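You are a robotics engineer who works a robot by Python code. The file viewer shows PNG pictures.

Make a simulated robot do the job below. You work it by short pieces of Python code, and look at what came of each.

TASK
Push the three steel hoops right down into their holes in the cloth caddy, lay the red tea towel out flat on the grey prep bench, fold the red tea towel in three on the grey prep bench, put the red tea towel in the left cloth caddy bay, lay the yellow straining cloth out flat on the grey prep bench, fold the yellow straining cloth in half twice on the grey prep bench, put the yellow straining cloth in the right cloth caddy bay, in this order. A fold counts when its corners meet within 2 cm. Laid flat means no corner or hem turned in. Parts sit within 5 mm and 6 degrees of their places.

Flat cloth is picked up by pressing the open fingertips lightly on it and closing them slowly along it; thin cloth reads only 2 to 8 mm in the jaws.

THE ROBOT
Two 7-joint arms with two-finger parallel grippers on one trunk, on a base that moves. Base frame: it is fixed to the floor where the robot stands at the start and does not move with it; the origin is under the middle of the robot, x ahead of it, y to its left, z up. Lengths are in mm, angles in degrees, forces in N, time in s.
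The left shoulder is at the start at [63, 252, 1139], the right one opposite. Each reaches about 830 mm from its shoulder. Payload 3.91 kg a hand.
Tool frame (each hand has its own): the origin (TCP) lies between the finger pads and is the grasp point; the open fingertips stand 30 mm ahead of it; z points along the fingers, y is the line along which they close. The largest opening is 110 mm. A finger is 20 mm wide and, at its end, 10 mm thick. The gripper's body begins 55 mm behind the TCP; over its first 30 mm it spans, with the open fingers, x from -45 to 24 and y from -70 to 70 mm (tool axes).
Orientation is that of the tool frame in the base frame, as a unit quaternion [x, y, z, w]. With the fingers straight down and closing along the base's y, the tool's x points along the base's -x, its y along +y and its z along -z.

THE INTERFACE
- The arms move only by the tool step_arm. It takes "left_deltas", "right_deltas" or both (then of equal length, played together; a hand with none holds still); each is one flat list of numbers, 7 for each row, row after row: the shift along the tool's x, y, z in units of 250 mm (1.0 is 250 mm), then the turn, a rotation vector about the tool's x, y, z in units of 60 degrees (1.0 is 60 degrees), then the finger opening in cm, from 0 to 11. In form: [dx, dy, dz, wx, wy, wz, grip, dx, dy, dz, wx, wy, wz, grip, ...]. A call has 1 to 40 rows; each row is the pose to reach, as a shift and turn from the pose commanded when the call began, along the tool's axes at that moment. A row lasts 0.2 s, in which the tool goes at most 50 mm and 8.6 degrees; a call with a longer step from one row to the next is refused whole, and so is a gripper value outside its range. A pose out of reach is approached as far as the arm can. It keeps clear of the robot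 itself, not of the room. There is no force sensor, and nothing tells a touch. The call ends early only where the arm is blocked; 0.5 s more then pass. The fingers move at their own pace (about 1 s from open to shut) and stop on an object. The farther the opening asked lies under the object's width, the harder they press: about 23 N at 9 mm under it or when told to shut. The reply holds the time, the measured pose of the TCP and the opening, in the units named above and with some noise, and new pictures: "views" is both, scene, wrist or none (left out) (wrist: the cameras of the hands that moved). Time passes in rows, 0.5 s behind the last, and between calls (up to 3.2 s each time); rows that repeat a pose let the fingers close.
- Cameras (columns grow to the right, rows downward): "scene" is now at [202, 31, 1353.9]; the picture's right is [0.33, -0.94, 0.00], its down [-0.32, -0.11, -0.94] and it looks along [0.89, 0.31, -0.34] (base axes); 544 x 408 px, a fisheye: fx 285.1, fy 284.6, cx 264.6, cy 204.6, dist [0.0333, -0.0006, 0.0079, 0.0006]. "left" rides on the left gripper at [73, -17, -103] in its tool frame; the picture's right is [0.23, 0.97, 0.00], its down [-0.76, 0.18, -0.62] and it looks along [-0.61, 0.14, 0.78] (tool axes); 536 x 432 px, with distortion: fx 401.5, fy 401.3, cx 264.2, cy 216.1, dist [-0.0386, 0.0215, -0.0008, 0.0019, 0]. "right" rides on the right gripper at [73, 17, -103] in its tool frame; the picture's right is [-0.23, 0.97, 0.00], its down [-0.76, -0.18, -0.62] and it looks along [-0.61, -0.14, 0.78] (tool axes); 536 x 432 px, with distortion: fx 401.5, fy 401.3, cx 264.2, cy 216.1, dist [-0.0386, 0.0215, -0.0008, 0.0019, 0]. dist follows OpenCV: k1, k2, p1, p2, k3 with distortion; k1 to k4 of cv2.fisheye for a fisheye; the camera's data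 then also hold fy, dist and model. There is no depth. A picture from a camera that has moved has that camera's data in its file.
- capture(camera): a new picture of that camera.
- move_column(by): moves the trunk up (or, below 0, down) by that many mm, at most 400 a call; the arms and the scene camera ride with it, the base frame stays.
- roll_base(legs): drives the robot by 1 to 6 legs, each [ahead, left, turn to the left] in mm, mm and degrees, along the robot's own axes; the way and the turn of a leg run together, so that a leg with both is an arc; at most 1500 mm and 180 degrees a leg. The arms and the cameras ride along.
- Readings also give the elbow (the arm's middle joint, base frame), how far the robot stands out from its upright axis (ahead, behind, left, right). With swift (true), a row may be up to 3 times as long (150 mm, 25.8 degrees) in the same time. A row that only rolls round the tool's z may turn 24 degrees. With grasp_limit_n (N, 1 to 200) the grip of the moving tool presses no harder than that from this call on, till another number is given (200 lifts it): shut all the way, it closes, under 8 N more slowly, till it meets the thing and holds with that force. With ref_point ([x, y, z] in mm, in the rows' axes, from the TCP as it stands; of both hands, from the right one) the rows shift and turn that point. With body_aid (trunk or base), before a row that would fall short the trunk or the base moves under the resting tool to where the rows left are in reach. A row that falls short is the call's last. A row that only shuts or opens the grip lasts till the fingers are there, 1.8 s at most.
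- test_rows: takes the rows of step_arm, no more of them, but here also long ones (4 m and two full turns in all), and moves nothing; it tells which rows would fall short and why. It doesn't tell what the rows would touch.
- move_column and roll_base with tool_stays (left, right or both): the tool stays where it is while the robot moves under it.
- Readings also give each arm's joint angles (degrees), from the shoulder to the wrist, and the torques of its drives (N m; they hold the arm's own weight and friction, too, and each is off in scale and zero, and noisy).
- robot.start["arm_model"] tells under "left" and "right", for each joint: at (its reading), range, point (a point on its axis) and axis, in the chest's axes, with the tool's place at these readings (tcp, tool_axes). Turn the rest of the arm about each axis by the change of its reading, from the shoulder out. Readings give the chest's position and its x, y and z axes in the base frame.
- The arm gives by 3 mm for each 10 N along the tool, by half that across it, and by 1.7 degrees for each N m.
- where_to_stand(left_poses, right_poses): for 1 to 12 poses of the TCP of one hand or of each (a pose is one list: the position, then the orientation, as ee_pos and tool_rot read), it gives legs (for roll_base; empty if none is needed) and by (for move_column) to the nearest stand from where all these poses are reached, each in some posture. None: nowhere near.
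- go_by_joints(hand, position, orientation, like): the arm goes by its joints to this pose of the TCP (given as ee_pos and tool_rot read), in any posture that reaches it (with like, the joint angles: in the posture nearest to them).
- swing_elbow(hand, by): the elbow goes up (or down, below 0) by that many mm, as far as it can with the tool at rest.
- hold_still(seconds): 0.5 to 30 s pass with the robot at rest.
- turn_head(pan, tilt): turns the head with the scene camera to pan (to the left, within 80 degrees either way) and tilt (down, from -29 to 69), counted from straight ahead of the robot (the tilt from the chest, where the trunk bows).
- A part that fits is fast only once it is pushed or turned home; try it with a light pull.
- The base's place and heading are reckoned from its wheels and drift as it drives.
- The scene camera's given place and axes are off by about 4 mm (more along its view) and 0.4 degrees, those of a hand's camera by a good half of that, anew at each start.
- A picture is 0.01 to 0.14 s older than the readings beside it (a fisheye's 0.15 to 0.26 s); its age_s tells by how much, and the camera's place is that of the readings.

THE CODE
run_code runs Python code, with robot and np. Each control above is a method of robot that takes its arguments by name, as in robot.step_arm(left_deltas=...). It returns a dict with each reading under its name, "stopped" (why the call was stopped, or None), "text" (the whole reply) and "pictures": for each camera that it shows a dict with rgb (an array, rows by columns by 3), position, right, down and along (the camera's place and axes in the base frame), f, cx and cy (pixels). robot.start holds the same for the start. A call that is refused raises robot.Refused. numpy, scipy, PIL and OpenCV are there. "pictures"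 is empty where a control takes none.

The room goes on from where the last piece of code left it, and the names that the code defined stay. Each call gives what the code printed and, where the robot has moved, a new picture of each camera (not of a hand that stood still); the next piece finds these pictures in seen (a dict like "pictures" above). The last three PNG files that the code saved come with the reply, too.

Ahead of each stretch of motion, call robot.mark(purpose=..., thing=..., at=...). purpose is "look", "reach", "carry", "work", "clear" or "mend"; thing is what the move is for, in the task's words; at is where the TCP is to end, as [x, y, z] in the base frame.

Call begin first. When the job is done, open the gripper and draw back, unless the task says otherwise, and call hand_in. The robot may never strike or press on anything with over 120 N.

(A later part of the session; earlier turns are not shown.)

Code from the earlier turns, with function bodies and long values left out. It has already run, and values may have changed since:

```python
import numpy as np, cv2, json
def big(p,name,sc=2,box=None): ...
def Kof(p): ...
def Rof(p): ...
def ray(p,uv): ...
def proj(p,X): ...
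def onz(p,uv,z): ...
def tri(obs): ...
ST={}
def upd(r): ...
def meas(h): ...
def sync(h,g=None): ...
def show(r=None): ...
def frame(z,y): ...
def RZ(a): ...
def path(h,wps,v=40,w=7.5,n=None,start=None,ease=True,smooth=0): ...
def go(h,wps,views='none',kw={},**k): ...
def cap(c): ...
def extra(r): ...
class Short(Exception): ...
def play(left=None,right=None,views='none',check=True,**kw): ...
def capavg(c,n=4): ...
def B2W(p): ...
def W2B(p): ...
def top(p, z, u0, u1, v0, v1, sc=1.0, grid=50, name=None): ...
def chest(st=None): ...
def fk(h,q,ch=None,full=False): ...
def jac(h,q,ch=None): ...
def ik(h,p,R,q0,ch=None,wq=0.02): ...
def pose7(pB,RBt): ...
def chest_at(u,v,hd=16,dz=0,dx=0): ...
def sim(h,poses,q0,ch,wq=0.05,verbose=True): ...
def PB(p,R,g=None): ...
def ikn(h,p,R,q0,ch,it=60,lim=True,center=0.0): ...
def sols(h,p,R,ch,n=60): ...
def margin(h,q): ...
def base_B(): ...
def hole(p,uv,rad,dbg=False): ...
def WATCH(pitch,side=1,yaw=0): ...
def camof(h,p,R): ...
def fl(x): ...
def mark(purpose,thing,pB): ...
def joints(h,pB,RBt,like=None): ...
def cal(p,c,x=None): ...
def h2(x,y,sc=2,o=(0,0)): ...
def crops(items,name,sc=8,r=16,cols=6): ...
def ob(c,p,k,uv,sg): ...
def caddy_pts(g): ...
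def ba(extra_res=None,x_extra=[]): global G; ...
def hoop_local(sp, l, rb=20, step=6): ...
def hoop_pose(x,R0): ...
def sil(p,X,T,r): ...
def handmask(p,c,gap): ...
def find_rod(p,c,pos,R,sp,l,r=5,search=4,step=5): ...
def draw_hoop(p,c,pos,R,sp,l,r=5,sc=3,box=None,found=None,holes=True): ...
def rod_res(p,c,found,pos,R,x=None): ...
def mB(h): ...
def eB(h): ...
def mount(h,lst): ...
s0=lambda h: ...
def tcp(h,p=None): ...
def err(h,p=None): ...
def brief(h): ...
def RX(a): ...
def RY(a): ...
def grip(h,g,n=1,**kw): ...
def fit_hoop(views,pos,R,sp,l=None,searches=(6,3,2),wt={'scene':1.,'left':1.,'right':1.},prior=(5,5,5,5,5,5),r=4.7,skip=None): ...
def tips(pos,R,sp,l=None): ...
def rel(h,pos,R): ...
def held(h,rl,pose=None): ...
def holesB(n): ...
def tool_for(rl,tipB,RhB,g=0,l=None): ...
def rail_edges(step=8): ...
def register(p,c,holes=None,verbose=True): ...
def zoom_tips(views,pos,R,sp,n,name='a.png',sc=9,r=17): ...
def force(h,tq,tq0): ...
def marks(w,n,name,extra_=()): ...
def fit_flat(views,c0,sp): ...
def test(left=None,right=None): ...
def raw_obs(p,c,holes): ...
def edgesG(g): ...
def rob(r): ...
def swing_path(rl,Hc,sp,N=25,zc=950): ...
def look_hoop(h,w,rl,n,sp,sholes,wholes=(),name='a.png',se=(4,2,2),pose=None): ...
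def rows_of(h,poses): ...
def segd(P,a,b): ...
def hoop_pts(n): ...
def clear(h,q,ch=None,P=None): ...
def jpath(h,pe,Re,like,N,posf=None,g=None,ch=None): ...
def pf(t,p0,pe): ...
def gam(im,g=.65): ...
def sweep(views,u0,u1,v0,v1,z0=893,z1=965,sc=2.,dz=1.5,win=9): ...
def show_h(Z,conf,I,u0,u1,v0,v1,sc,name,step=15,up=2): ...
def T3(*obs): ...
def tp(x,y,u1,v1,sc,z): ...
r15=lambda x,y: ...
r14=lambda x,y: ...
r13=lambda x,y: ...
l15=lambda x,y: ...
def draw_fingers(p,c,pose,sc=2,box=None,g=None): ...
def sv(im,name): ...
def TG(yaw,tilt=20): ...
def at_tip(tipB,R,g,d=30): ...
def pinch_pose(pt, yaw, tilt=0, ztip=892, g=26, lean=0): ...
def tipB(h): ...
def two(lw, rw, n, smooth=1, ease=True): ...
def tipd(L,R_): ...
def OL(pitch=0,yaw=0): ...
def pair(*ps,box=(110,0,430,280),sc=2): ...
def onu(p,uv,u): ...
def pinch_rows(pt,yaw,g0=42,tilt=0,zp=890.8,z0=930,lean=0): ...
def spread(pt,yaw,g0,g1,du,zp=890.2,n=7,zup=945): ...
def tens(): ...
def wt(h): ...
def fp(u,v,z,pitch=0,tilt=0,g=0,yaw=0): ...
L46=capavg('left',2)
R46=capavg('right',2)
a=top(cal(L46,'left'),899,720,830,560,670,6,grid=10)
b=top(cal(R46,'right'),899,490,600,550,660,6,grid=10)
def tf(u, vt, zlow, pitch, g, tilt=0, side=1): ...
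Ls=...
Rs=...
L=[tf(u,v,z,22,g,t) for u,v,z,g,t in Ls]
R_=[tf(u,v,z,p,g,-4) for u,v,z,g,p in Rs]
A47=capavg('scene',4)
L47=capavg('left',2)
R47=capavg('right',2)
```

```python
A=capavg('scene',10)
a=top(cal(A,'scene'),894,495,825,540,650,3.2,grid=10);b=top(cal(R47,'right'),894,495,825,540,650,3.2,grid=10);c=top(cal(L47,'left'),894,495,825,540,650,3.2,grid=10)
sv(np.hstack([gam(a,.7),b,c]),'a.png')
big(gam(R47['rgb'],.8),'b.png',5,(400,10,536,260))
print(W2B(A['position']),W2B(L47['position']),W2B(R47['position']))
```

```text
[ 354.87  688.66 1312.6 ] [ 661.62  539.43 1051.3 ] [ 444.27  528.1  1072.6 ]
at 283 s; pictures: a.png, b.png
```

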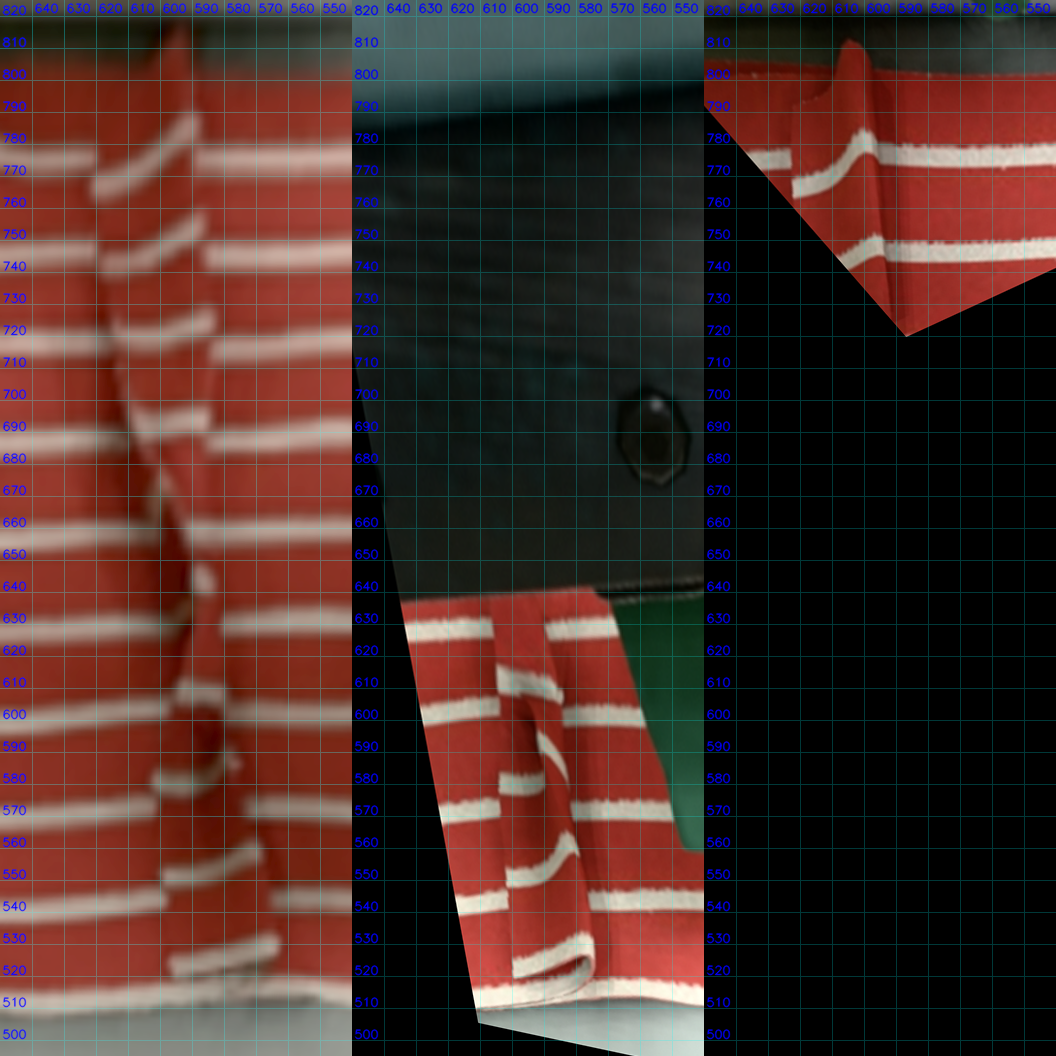

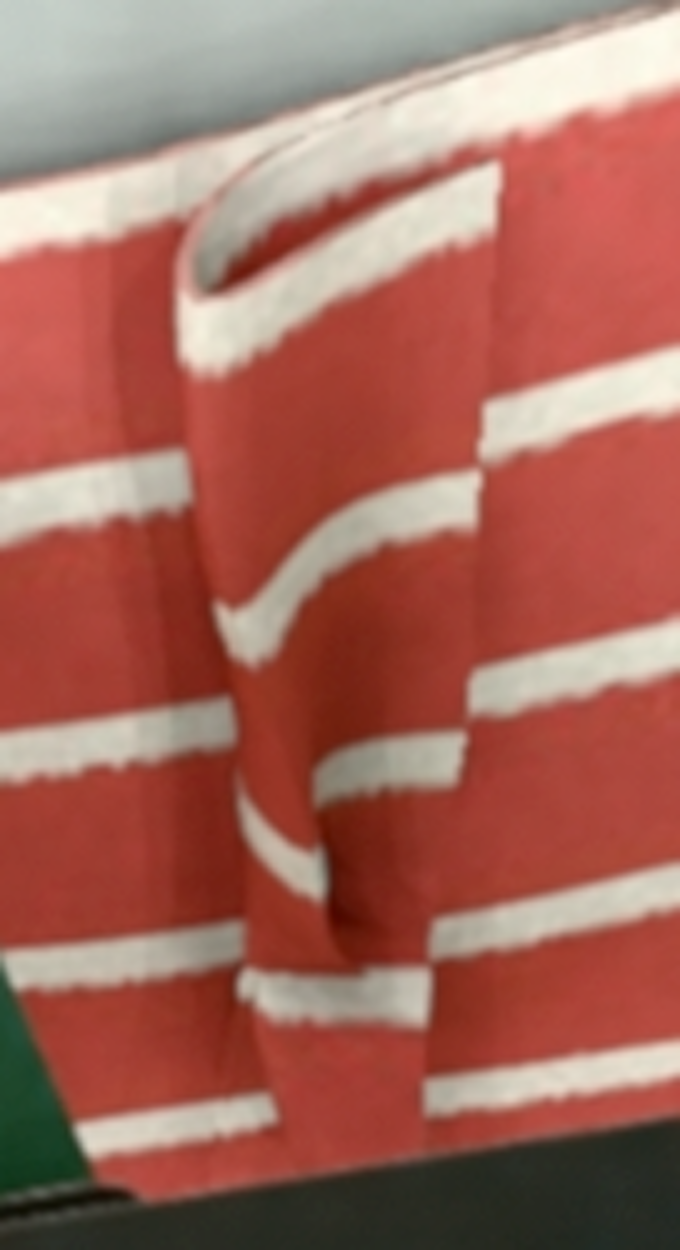

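```python
mark('work','red tea towel',[790,600,930])
def lp(u,v,zlow,pitch,tilt=0,g=2,yaw=0):
    R=RX(tilt)*OL(pitch,yaw)
    cs=np.array([R.apply([x,y,0]) for x in(-10,10) for y in(-g/2-8,g/2+8)])
    return at_tip([u,v,zlow-cs[:,2].min()],R,g)
Lw=[lp(720,610,950,18,-10,12),lp(650,630,935,14,-6),lp(648,630,901,14,-6),lp(648,588,901,14,-6),lp(690,588,901,18,-7),lp(750,593,901,21,-8),lp(796,597,901,22,-8),lp(796,575,902,22,-12),lp(780,575,940,22,-12)]
Rk=fp(660,430,1000,0,0,42)
Rw=[fp(580,460,975,0,0,42),Rk]+[Rk]*7
L,R_=two(Lw,Rw,[3,3,3,3,3,4,3,2,2],smooth=0)
print(test(L,R_))
r=play(L,R_)
A48=capavg('scene',4);L48=capavg('left',2);R48=capavg('right',2)
top(cal(A48,'scene'),894,470,850,330,850,1.9,grid=25,name='b.png')
```

```text
every row is in reach
at 289 s; pictures: scene, right, left, b.png
```

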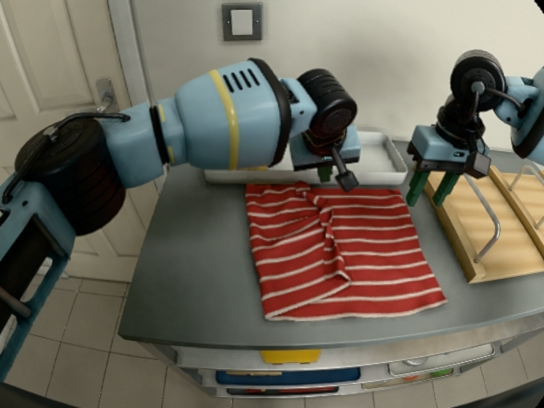

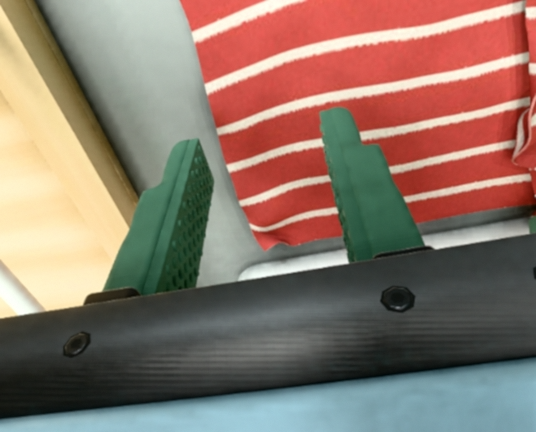

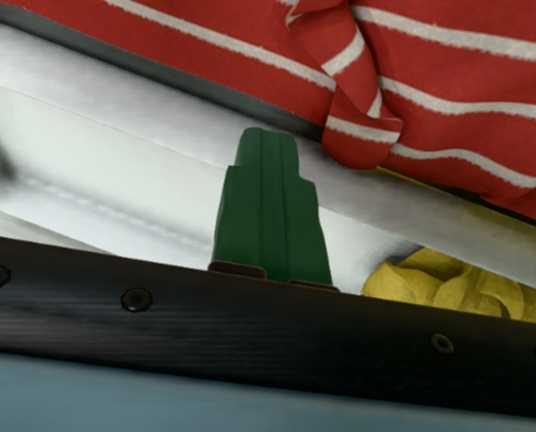

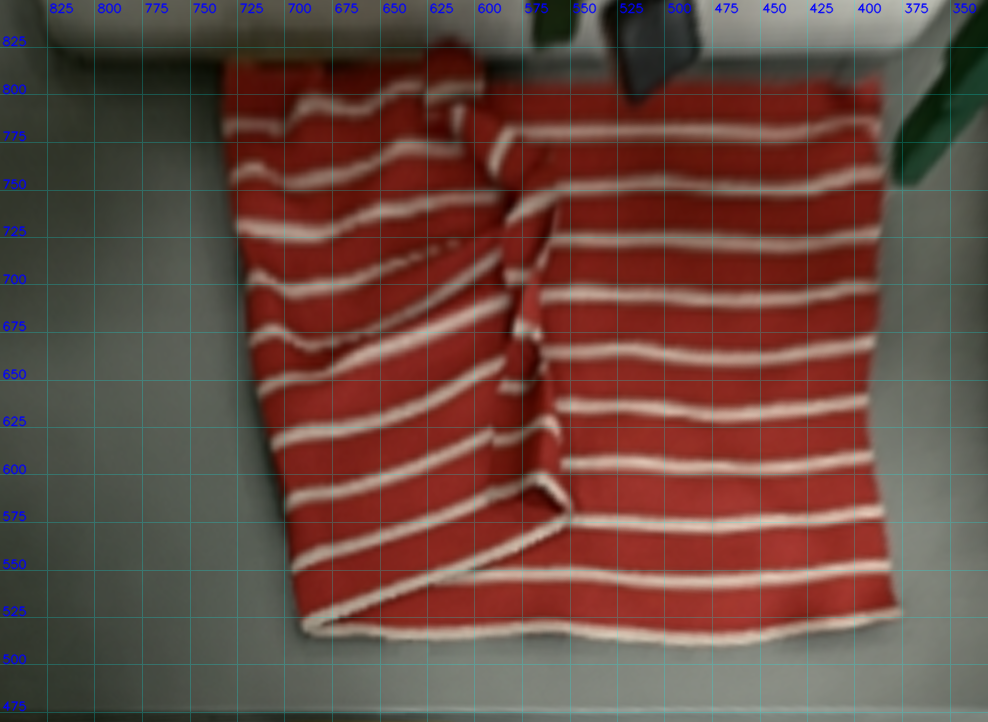

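```python
mark('mend','red tea towel',[790,610,930])
r=upd(robot.roll_base(legs=[[0,-235,0]],tool_stays='both'));print(extra(r),base_B())
sync('left');sync('right');print(tipB('left'),tipB('right'));show()
A49=capavg('scene',8)
top(cal(A49,'scene'),894,470,850,280,780,2,grid=25,name='a.png')
a=top(cal(A49,'scene'),894,540,840,520,660,3.4,grid=10);b=top(cal(A48,'scene'),894,540,840,520,660,3.4,grid=10);c=top(cal(L48,'left'),894,540,840,520,660,3.4,grid=10)
sv(np.hstack([gam(a,.7),gam(b,.7),c]),'b.png')
```

```text
[] (array([160.12, 457.9 ]), 16.2)
[781.22 579.81 943.27] [660.6  432.73 997.9 ]
left [578.8 775.2 970.5] z [0.411, -0.084, -0.908] y [-0.27, 0.94, -0.209] gap 0.0 err [0. 0. 0.] rerr 0.0
   q [116.4, 33.7, -89.8, 93.0, 76.4, -69.2, 64.0] tq [27.55, 0.18, 7.42, 0.0, -0.29, 0.55, 0.08] elb [254.5, 979.9, 1142.7]
right [ 515.8  598.  1027.9] z [-0.002, 0.002, -1.0] y [-0.275, 0.961, 0.002] gap 42.2 err [0. 0. 0.] rerr 0.0
   q [128.9, 15.4, -93.7, 89.1, -77.7, 89.9, -106.6] tq [20.76, 1.47, 7.75, -1.2, 0.04, 0.03, 0.02] elb [484.6, 290.7, 1208.1]
t 294.3 stopped None base [27.7, 484.3, 16.2] chest [70.6, 496.0, 1150.1] trunk [-405.0, 110.0] out [630.0, 289.0, 478.0, 373.0]
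at 294 s; pictures: scene, right, left, a.png, b.png
```

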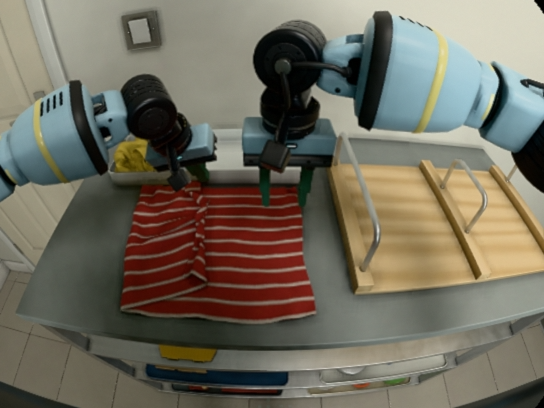

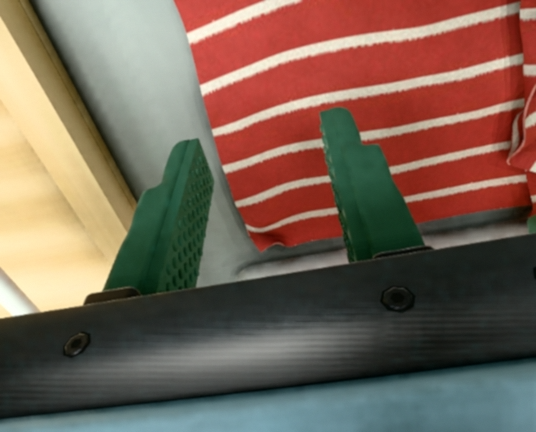

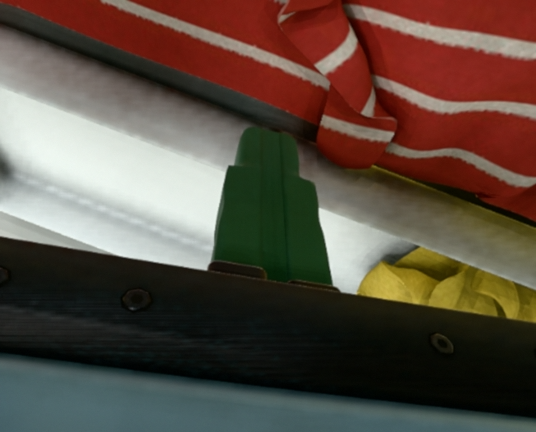

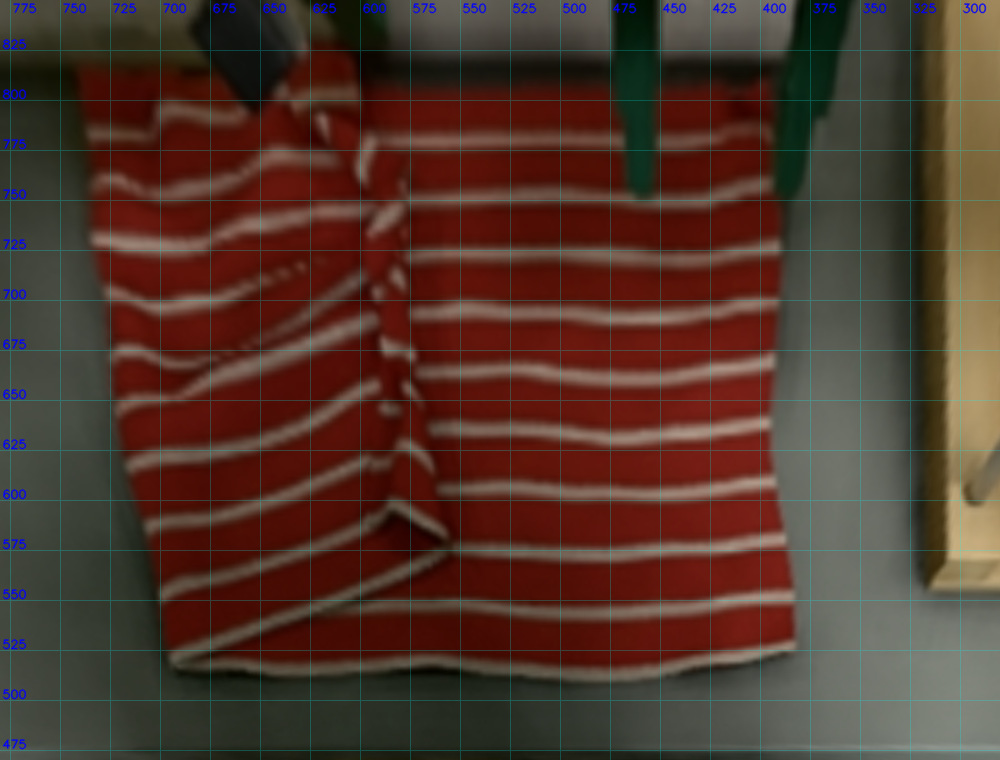

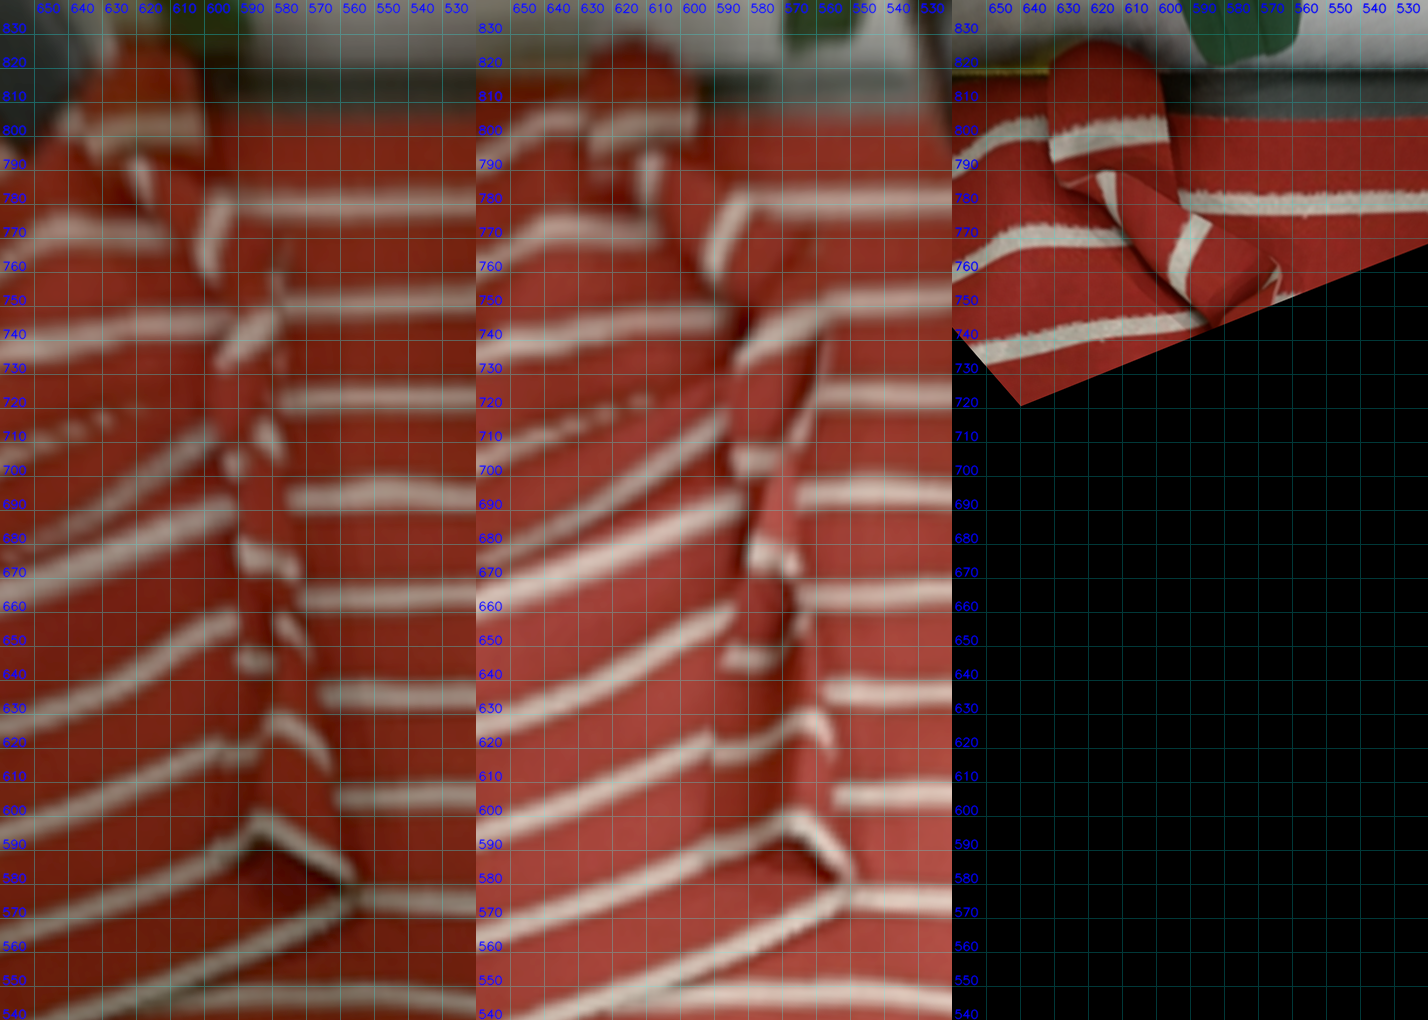

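```python
mark('mend','red tea towel',[585,576,928])
Lw=[lp(792,600,945,18,-5,40),lp(798,614,936,15,0,54)]
Rw=[lp(610,530,965,14,0,52),lp(592,576,936,22,0,56)]
L,R_=two(Lw,Rw,[4,3],smooth=1)
print(test(L,R_))
r=play(L,R_)
A50=capavg('scene',3);L50=capavg('left',3);R50=capavg('right',3)
pair(L50,R50,box=(100,0,436,260),sc=2.5)
a=top(cal(L50,'left'),894,740,850,560,670,6,grid=10);b=top(cal(R50,'right'),894,540,650,520,630,6,grid=10)
sv(np.hstack([gam(a,.8),b]),'b.png')
print(W2B(L50['position']),W2B(R50['position']))
```

```text
every row is in reach
[ 692.45  596.54 1048.4 ] [ 473.98  591.78 1036.5 ]
at 297 s; pictures: scene, right, left, a.png, b.png
```

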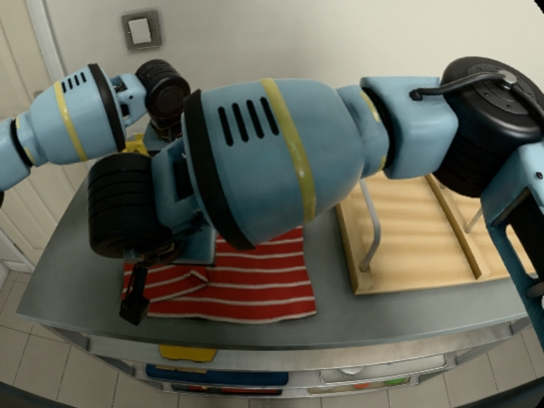

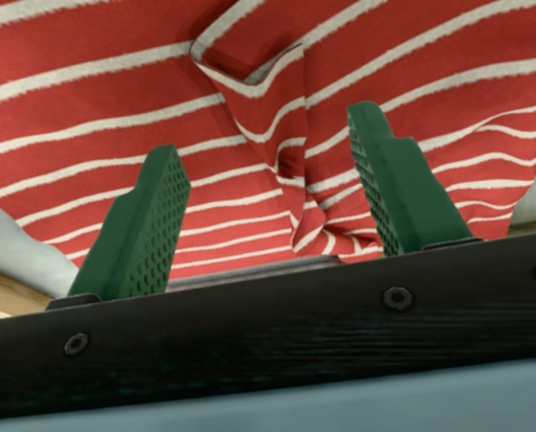

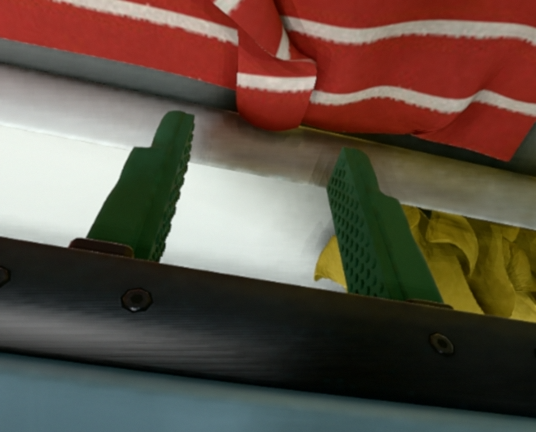

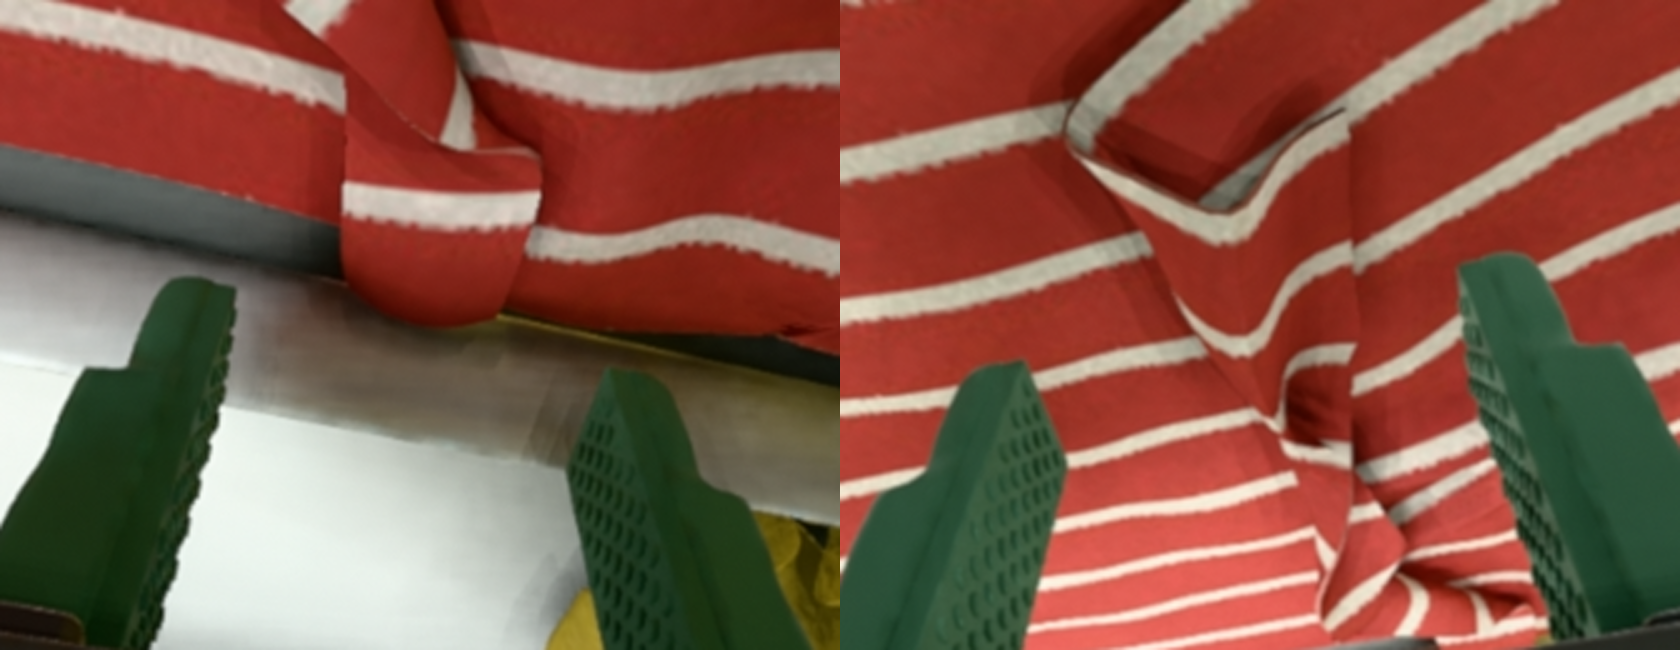

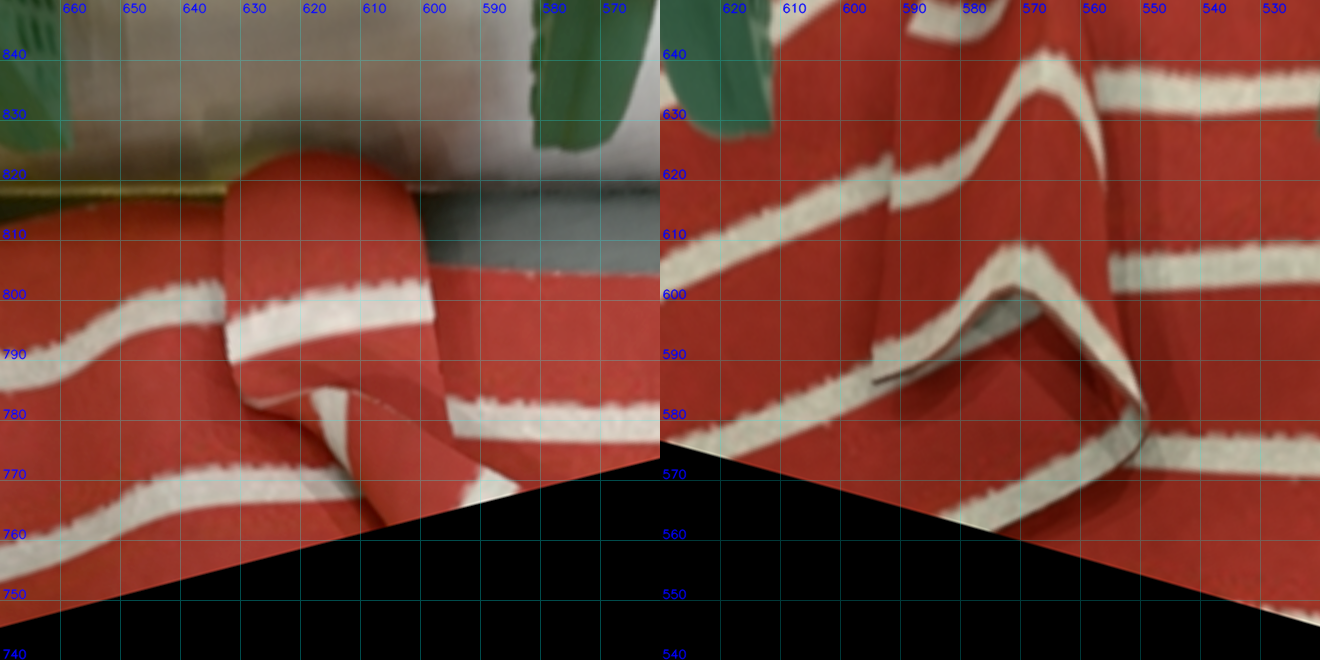

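```python
mark('mend','red tea towel',[580,573,930])
zs=[922,910,903]
L=[lp(801,615,z,15,0,46) for z in zs]+[lp(801,615,900.5,15,0,g) for g in(44,30,14,0,0)]
R_=[lp(591,573,z,22,0,56) for z in zs]+[lp(591,573,899,22,0,g) for g in(54,36,16,0,0)]
r=play(L,R_);print(ST['left_finger_gap'],ST['right_finger_gap'])
L,R_=two([fp(798,620,935,15),fp(792,640,975,17)],[fp(580,580,935,21),fp(545,620,975,18)],[2,3])
print(test(L,R_),tipd(L,R_))
r=play(L,R_);print(ST['left_finger_gap'],ST['right_finger_gap'])
A51=capavg('scene',3);L51=capavg('left',3);R51=capavg('right',3)
pair(L51,R51,box=(100,0,436,260),sc=2.5)
```

```text
1.6 2.6
every row is in reach [216. 218. 223. 230. 238. 245. 248.]
1.5 2.6
at 306 s; pictures: scene, right, left, a.png
```

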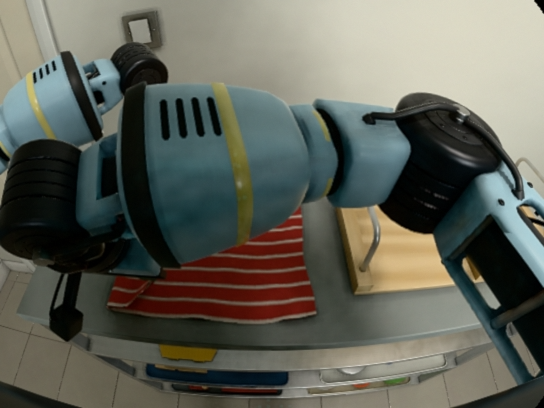

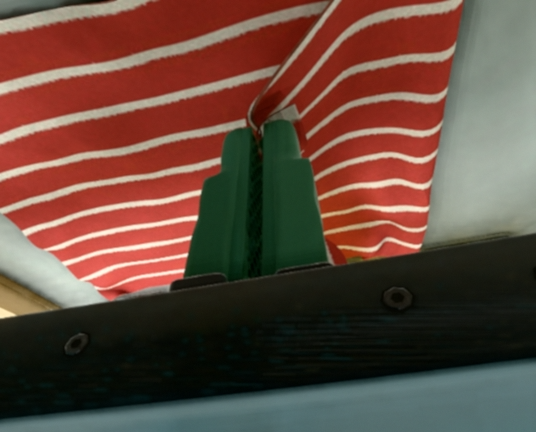

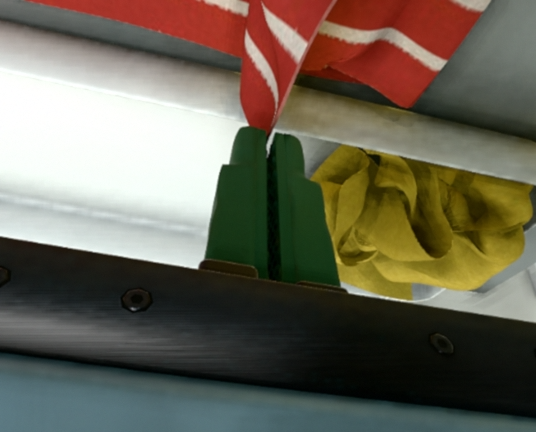

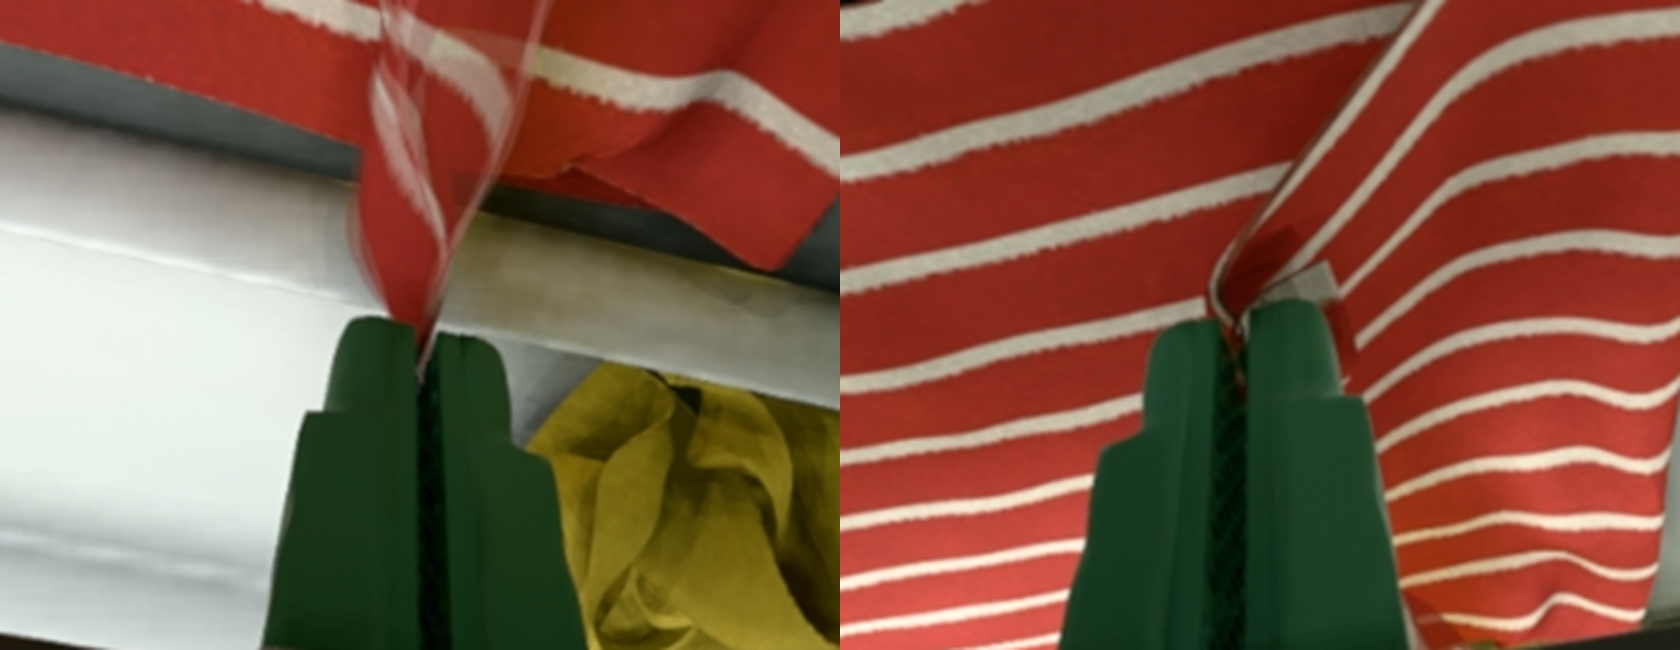

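```python
mark('work','red tea towel',[520,400,1075])
Lw=[fp(795,622,1075,20),fp(796,598,1150,22),fp(796,572,1190,24),fp(796,545,1184,24),fp(796,488,1154,22),fp(796,400,1066,20)]
Rw=[fp(528,612,1055,10),fp(524,590,1129,4),fp(524,565,1169,2),fp(524,538,1163,2),fp(524,481,1133,4),fp(524,393,1045,6)]
L,R_=two(Lw,Rw,[3,3,2,2,3,5],smooth=1)
print(test(L,R_),tipd(L,R_))
r=play(L,R_);print(ST['left_finger_gap'],ST['right_finger_gap'])
A52=capavg('scene',4);L52=capavg('left',1);R52=capavg('right',1)
top(cal(A52,'scene'),894,470,850,280,780,2,grid=25,name='a.png')
```

```text
right hand would fall short: row 3, 4 (row 3: the arm would meet the robot's body; short by 8.0 mm and 1.0 degrees; another posture of the arm reaches the last pose; with body_aid the robot looks for a place from which the rows are in reach) [250. 255. 261. 267. 270. 271. 273. 273. 273. 273. 273. 273. 273. 273. 273. 273. 273. 273. 273. 273.]
Traceback (most recent call last):
  File "code126", line 6, in <module>
    r=play(L,R_);print(ST['left_finger_gap'],ST['right_finger_gap'])
  File "code5", line 12, in play
    if 'fall short' in t: raise Short(t)
                          ^^^^^^^^^^^^^^
Short: right hand would fall short: row 3, 4 (row 3: the arm would meet the robot's body; short by 8.0 mm and 1.0 degrees; another posture of the arm reaches the last pose; with body_aid the robot looks for a place from which the rows are in reach)
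at 306 s; pictures: scene
```

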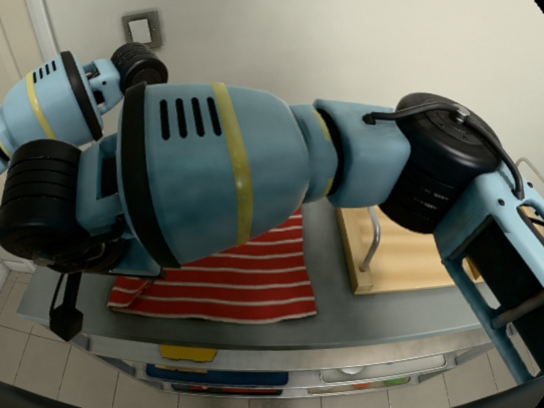

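```python
Lw=[fp(795,615,1075,20),fp(796,595,1150,22),fp(796,572,1190,24),fp(796,545,1184,24),fp(796,488,1154,22),fp(796,400,1066,20)]
Rw=[fp(530,603,1055,4,5),fp(524,586,1129,0,6),fp(524,565,1169,0,4),fp(524,538,1163,0,2),fp(524,481,1133,3),fp(524,393,1045,6)]
L,R_=two(Lw,Rw,[3,3,2,2,3,5],smooth=1)
print(test(L,R_),tipd(L,R_))
r=play(L,R_);print(ST['left_finger_gap'],ST['right_finger_gap'])
A52=capavg('scene',4);L52=capavg('left',1);R52=capavg('right',1)
top(cal(A52,'scene'),894,470,850,280,780,2,grid=25,name='a.png')
```

```text
every row is in reach [250. 254. 260. 265. 268. 271. 272. 273. 273. 273. 273. 273. 273. 273. 273. 273. 273. 273. 273. 273.]
1.6 2.4
at 317 s; pictures: scene, right, left, a.png
```

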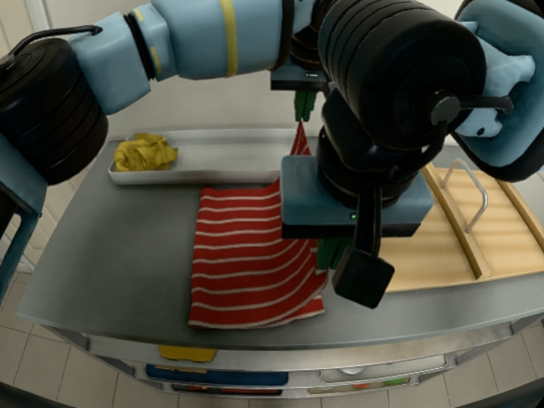

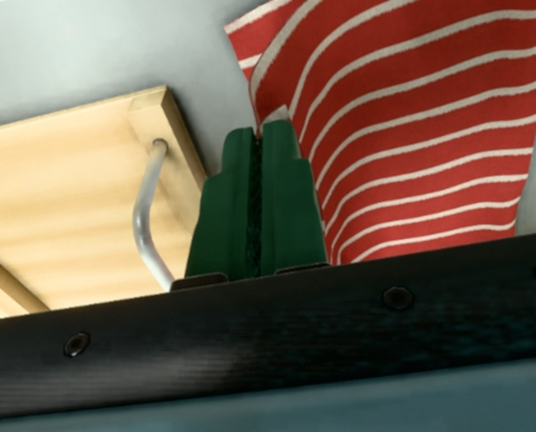

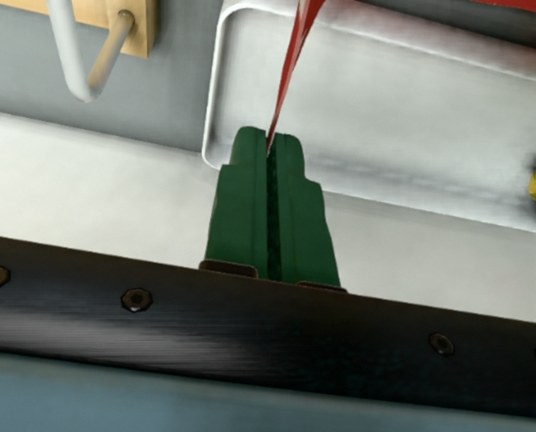

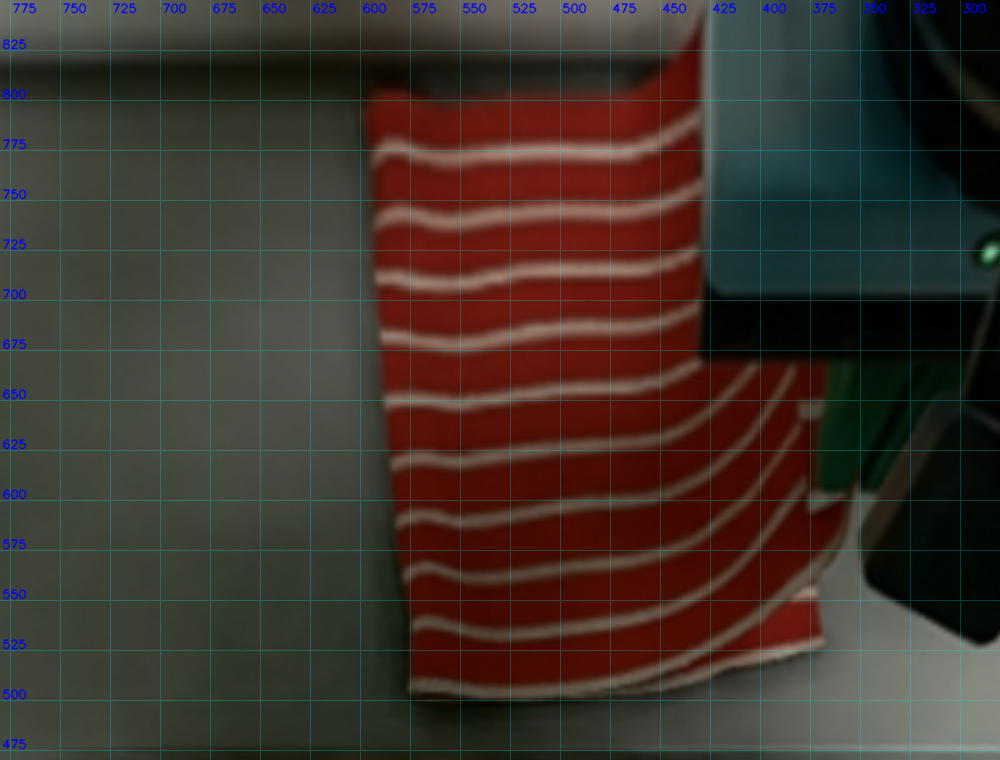

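```python
mark('mend','red tea towel',[524,580,1226])
Lw=[fp(796,490,1160,22),fp(796,560,1205,25),fp(796,588,1217,25)]
Rw=[fp(524,485,1139,3),fp(524,556,1184,0,3),fp(524,585,1196,0,6)]
L,R_=two(Lw,Rw,[4,3,2],smooth=1)
print(test(L,R_))
r=play(L,R_);print(ST['left_finger_gap'],ST['right_finger_gap'])
A53=capavg('scene',4);L53=capavg('left',1);R53=capavg('right',2)
a=top(cal(A53,'scene'),894,470,850,330,680,2,grid=25);b=top(cal(R53,'right'),894,470,850,330,680,2,grid=25)
sv(np.hstack([gam(a,.8),b]),'a.png')
```

```text
every row is in reach
1.6 2.4
at 322 s; pictures: scene, right, left, a.png
```

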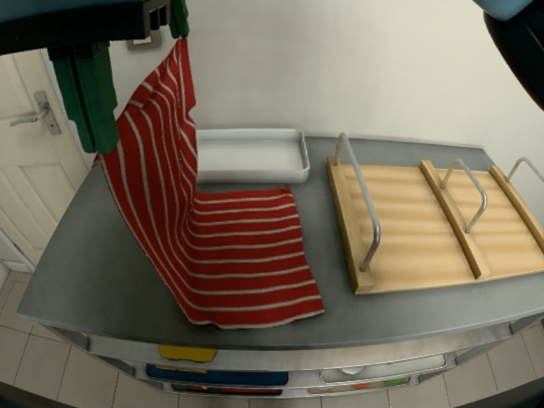

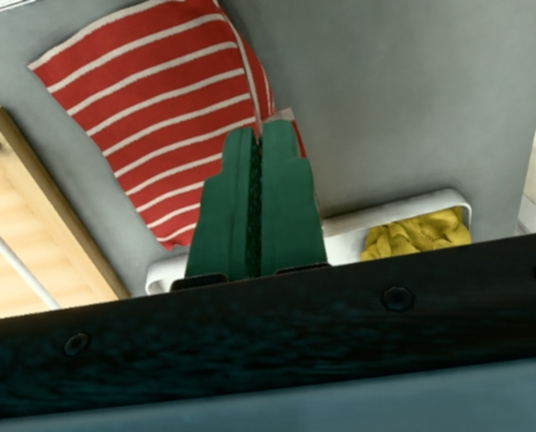

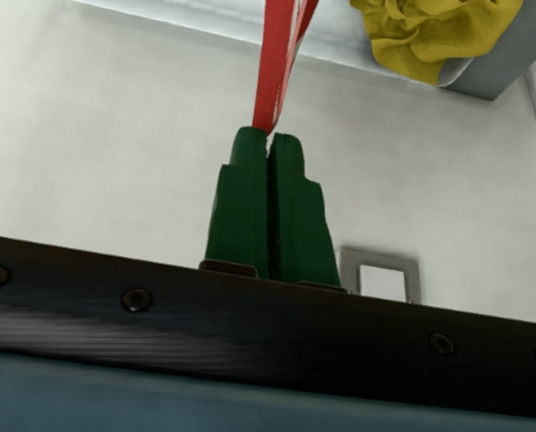

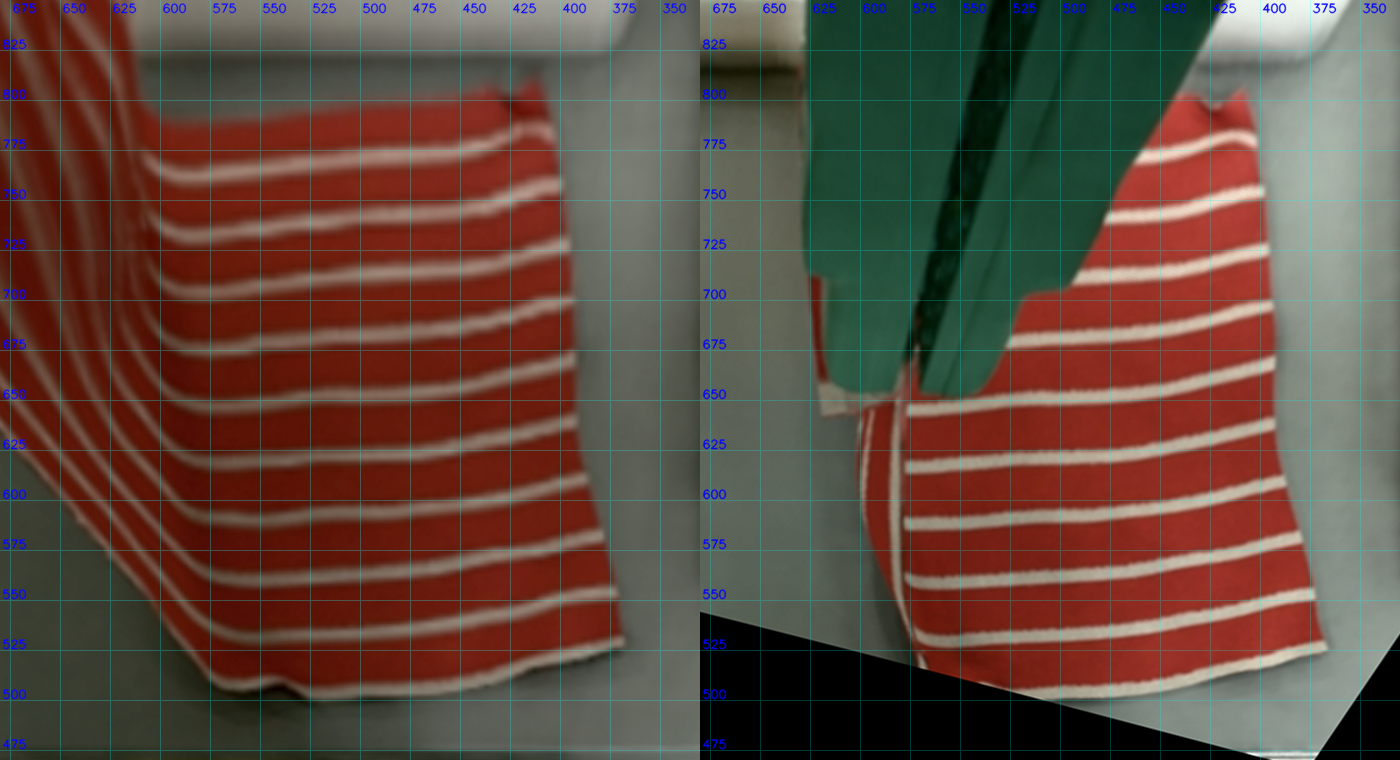

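```python
mark('work','red tea towel',[530,375,1070])
vAn,vAf=547,580
P=[(18,318,0),(-10,311,.05),(-77,245,.4),(-175,147,1)]
Lw=[fp(787+14*t,vAf+d,895+h+21,25-5*t) for d,h,t in P]
Rw=[fp(515+19*t,vAn+d,895+h,6*t,4*(1-t)) for d,h,t in P]
L,R_=two(Lw,Rw,[3,2,3,5],smooth=1)
print(test(L,R_),tipd(L,R_))
r=play(L,R_);print(ST['left_finger_gap'],ST['right_finger_gap'])
A54=capavg('scene',4);L54=capavg('left',1);R54=capavg('right',2)
a=top(cal(A54,'scene'),894,470,850,330,680,2,grid=25);b=top(cal(R54,'right'),894,470,850,330,680,2,grid=25)
sv(np.hstack([gam(a,.8),b]),'a.png')
```

```text
every row is in reach [273. 273. 274. 275. 275. 275. 274. 273. 273. 272. 272. 271. 270. 270. 270.]
1.6 2.3
at 328 s; pictures: scene, right, left, a.png
```

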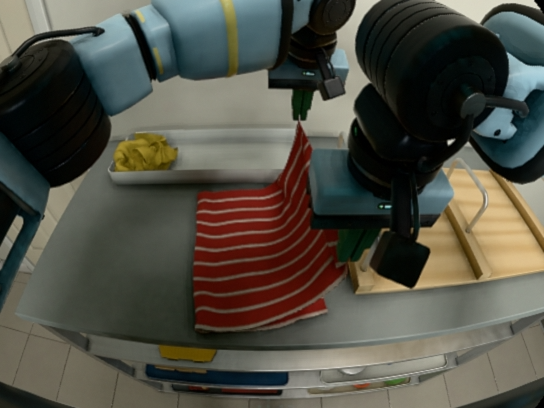

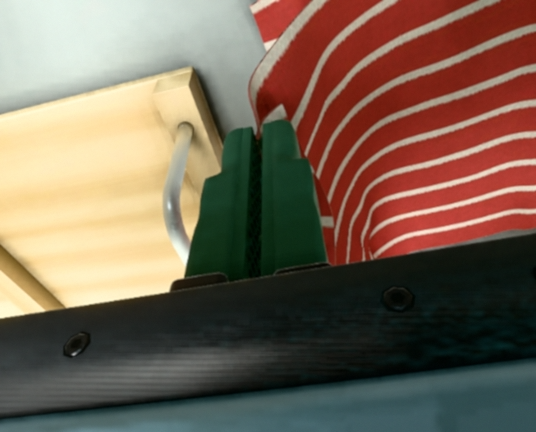

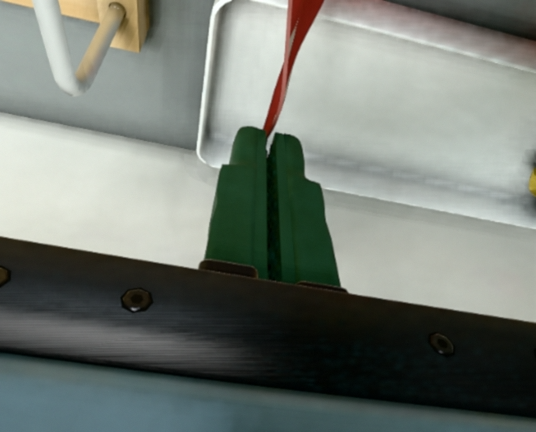

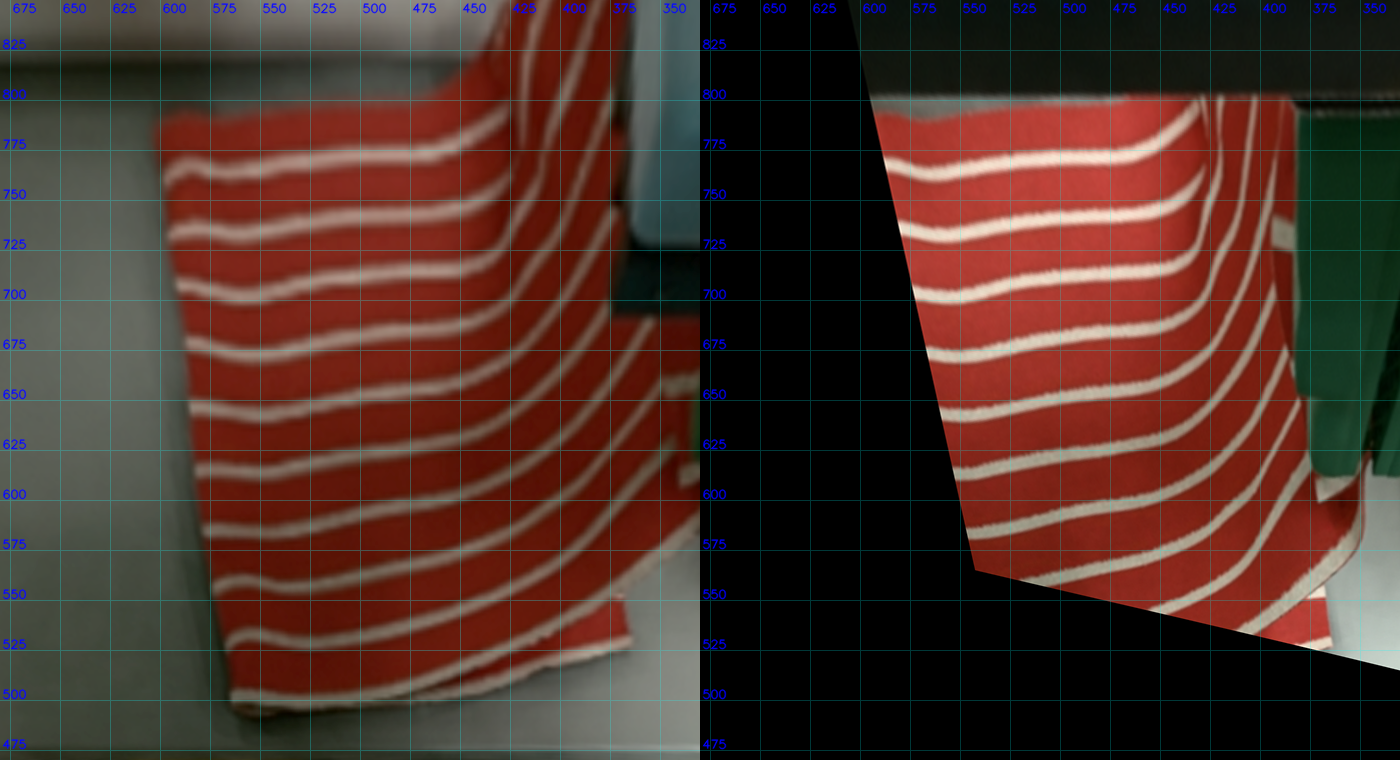

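```python
mark('mend','red tea towel',[525,438,1207])
vAn,vAf=538,577
P=[(-70,255,.4),(15,328,0),(-15,328,.05),(-58,310,.3),(-100,282,.55)]
Lw=[fp(786+14*t,vAf+d,895+h+38,28-6*t) for d,h,t in P]
Rw=[fp(516+19*t,vAn+d,895+h,2*t,4*(1-t)) for d,h,t in P]
L,R_=two(Lw,Rw,[4,4,2,2,2],smooth=1)
print(test(L,R_),tipd(L,R_))
r=play(L,R_);print(ST['left_finger_gap'],ST['right_finger_gap'])
A55=capavg('scene',4);L55=capavg('left',1);R55=capavg('right',2)
a=top(cal(A55,'scene'),894,470,850,330,680,2,grid=25);b=top(cal(R55,'right'),894,470,850,330,680,2,grid=25)
sv(np.hstack([gam(a,.8),b]),'a.png')
```

```text
every row is in reach [270. 271. 272. 272. 274. 274. 274. 275. 275. 275. 275. 275. 274. 273. 273. 273.]
1.6 2.3
at 335 s; pictures: scene, right, left, a.png
```

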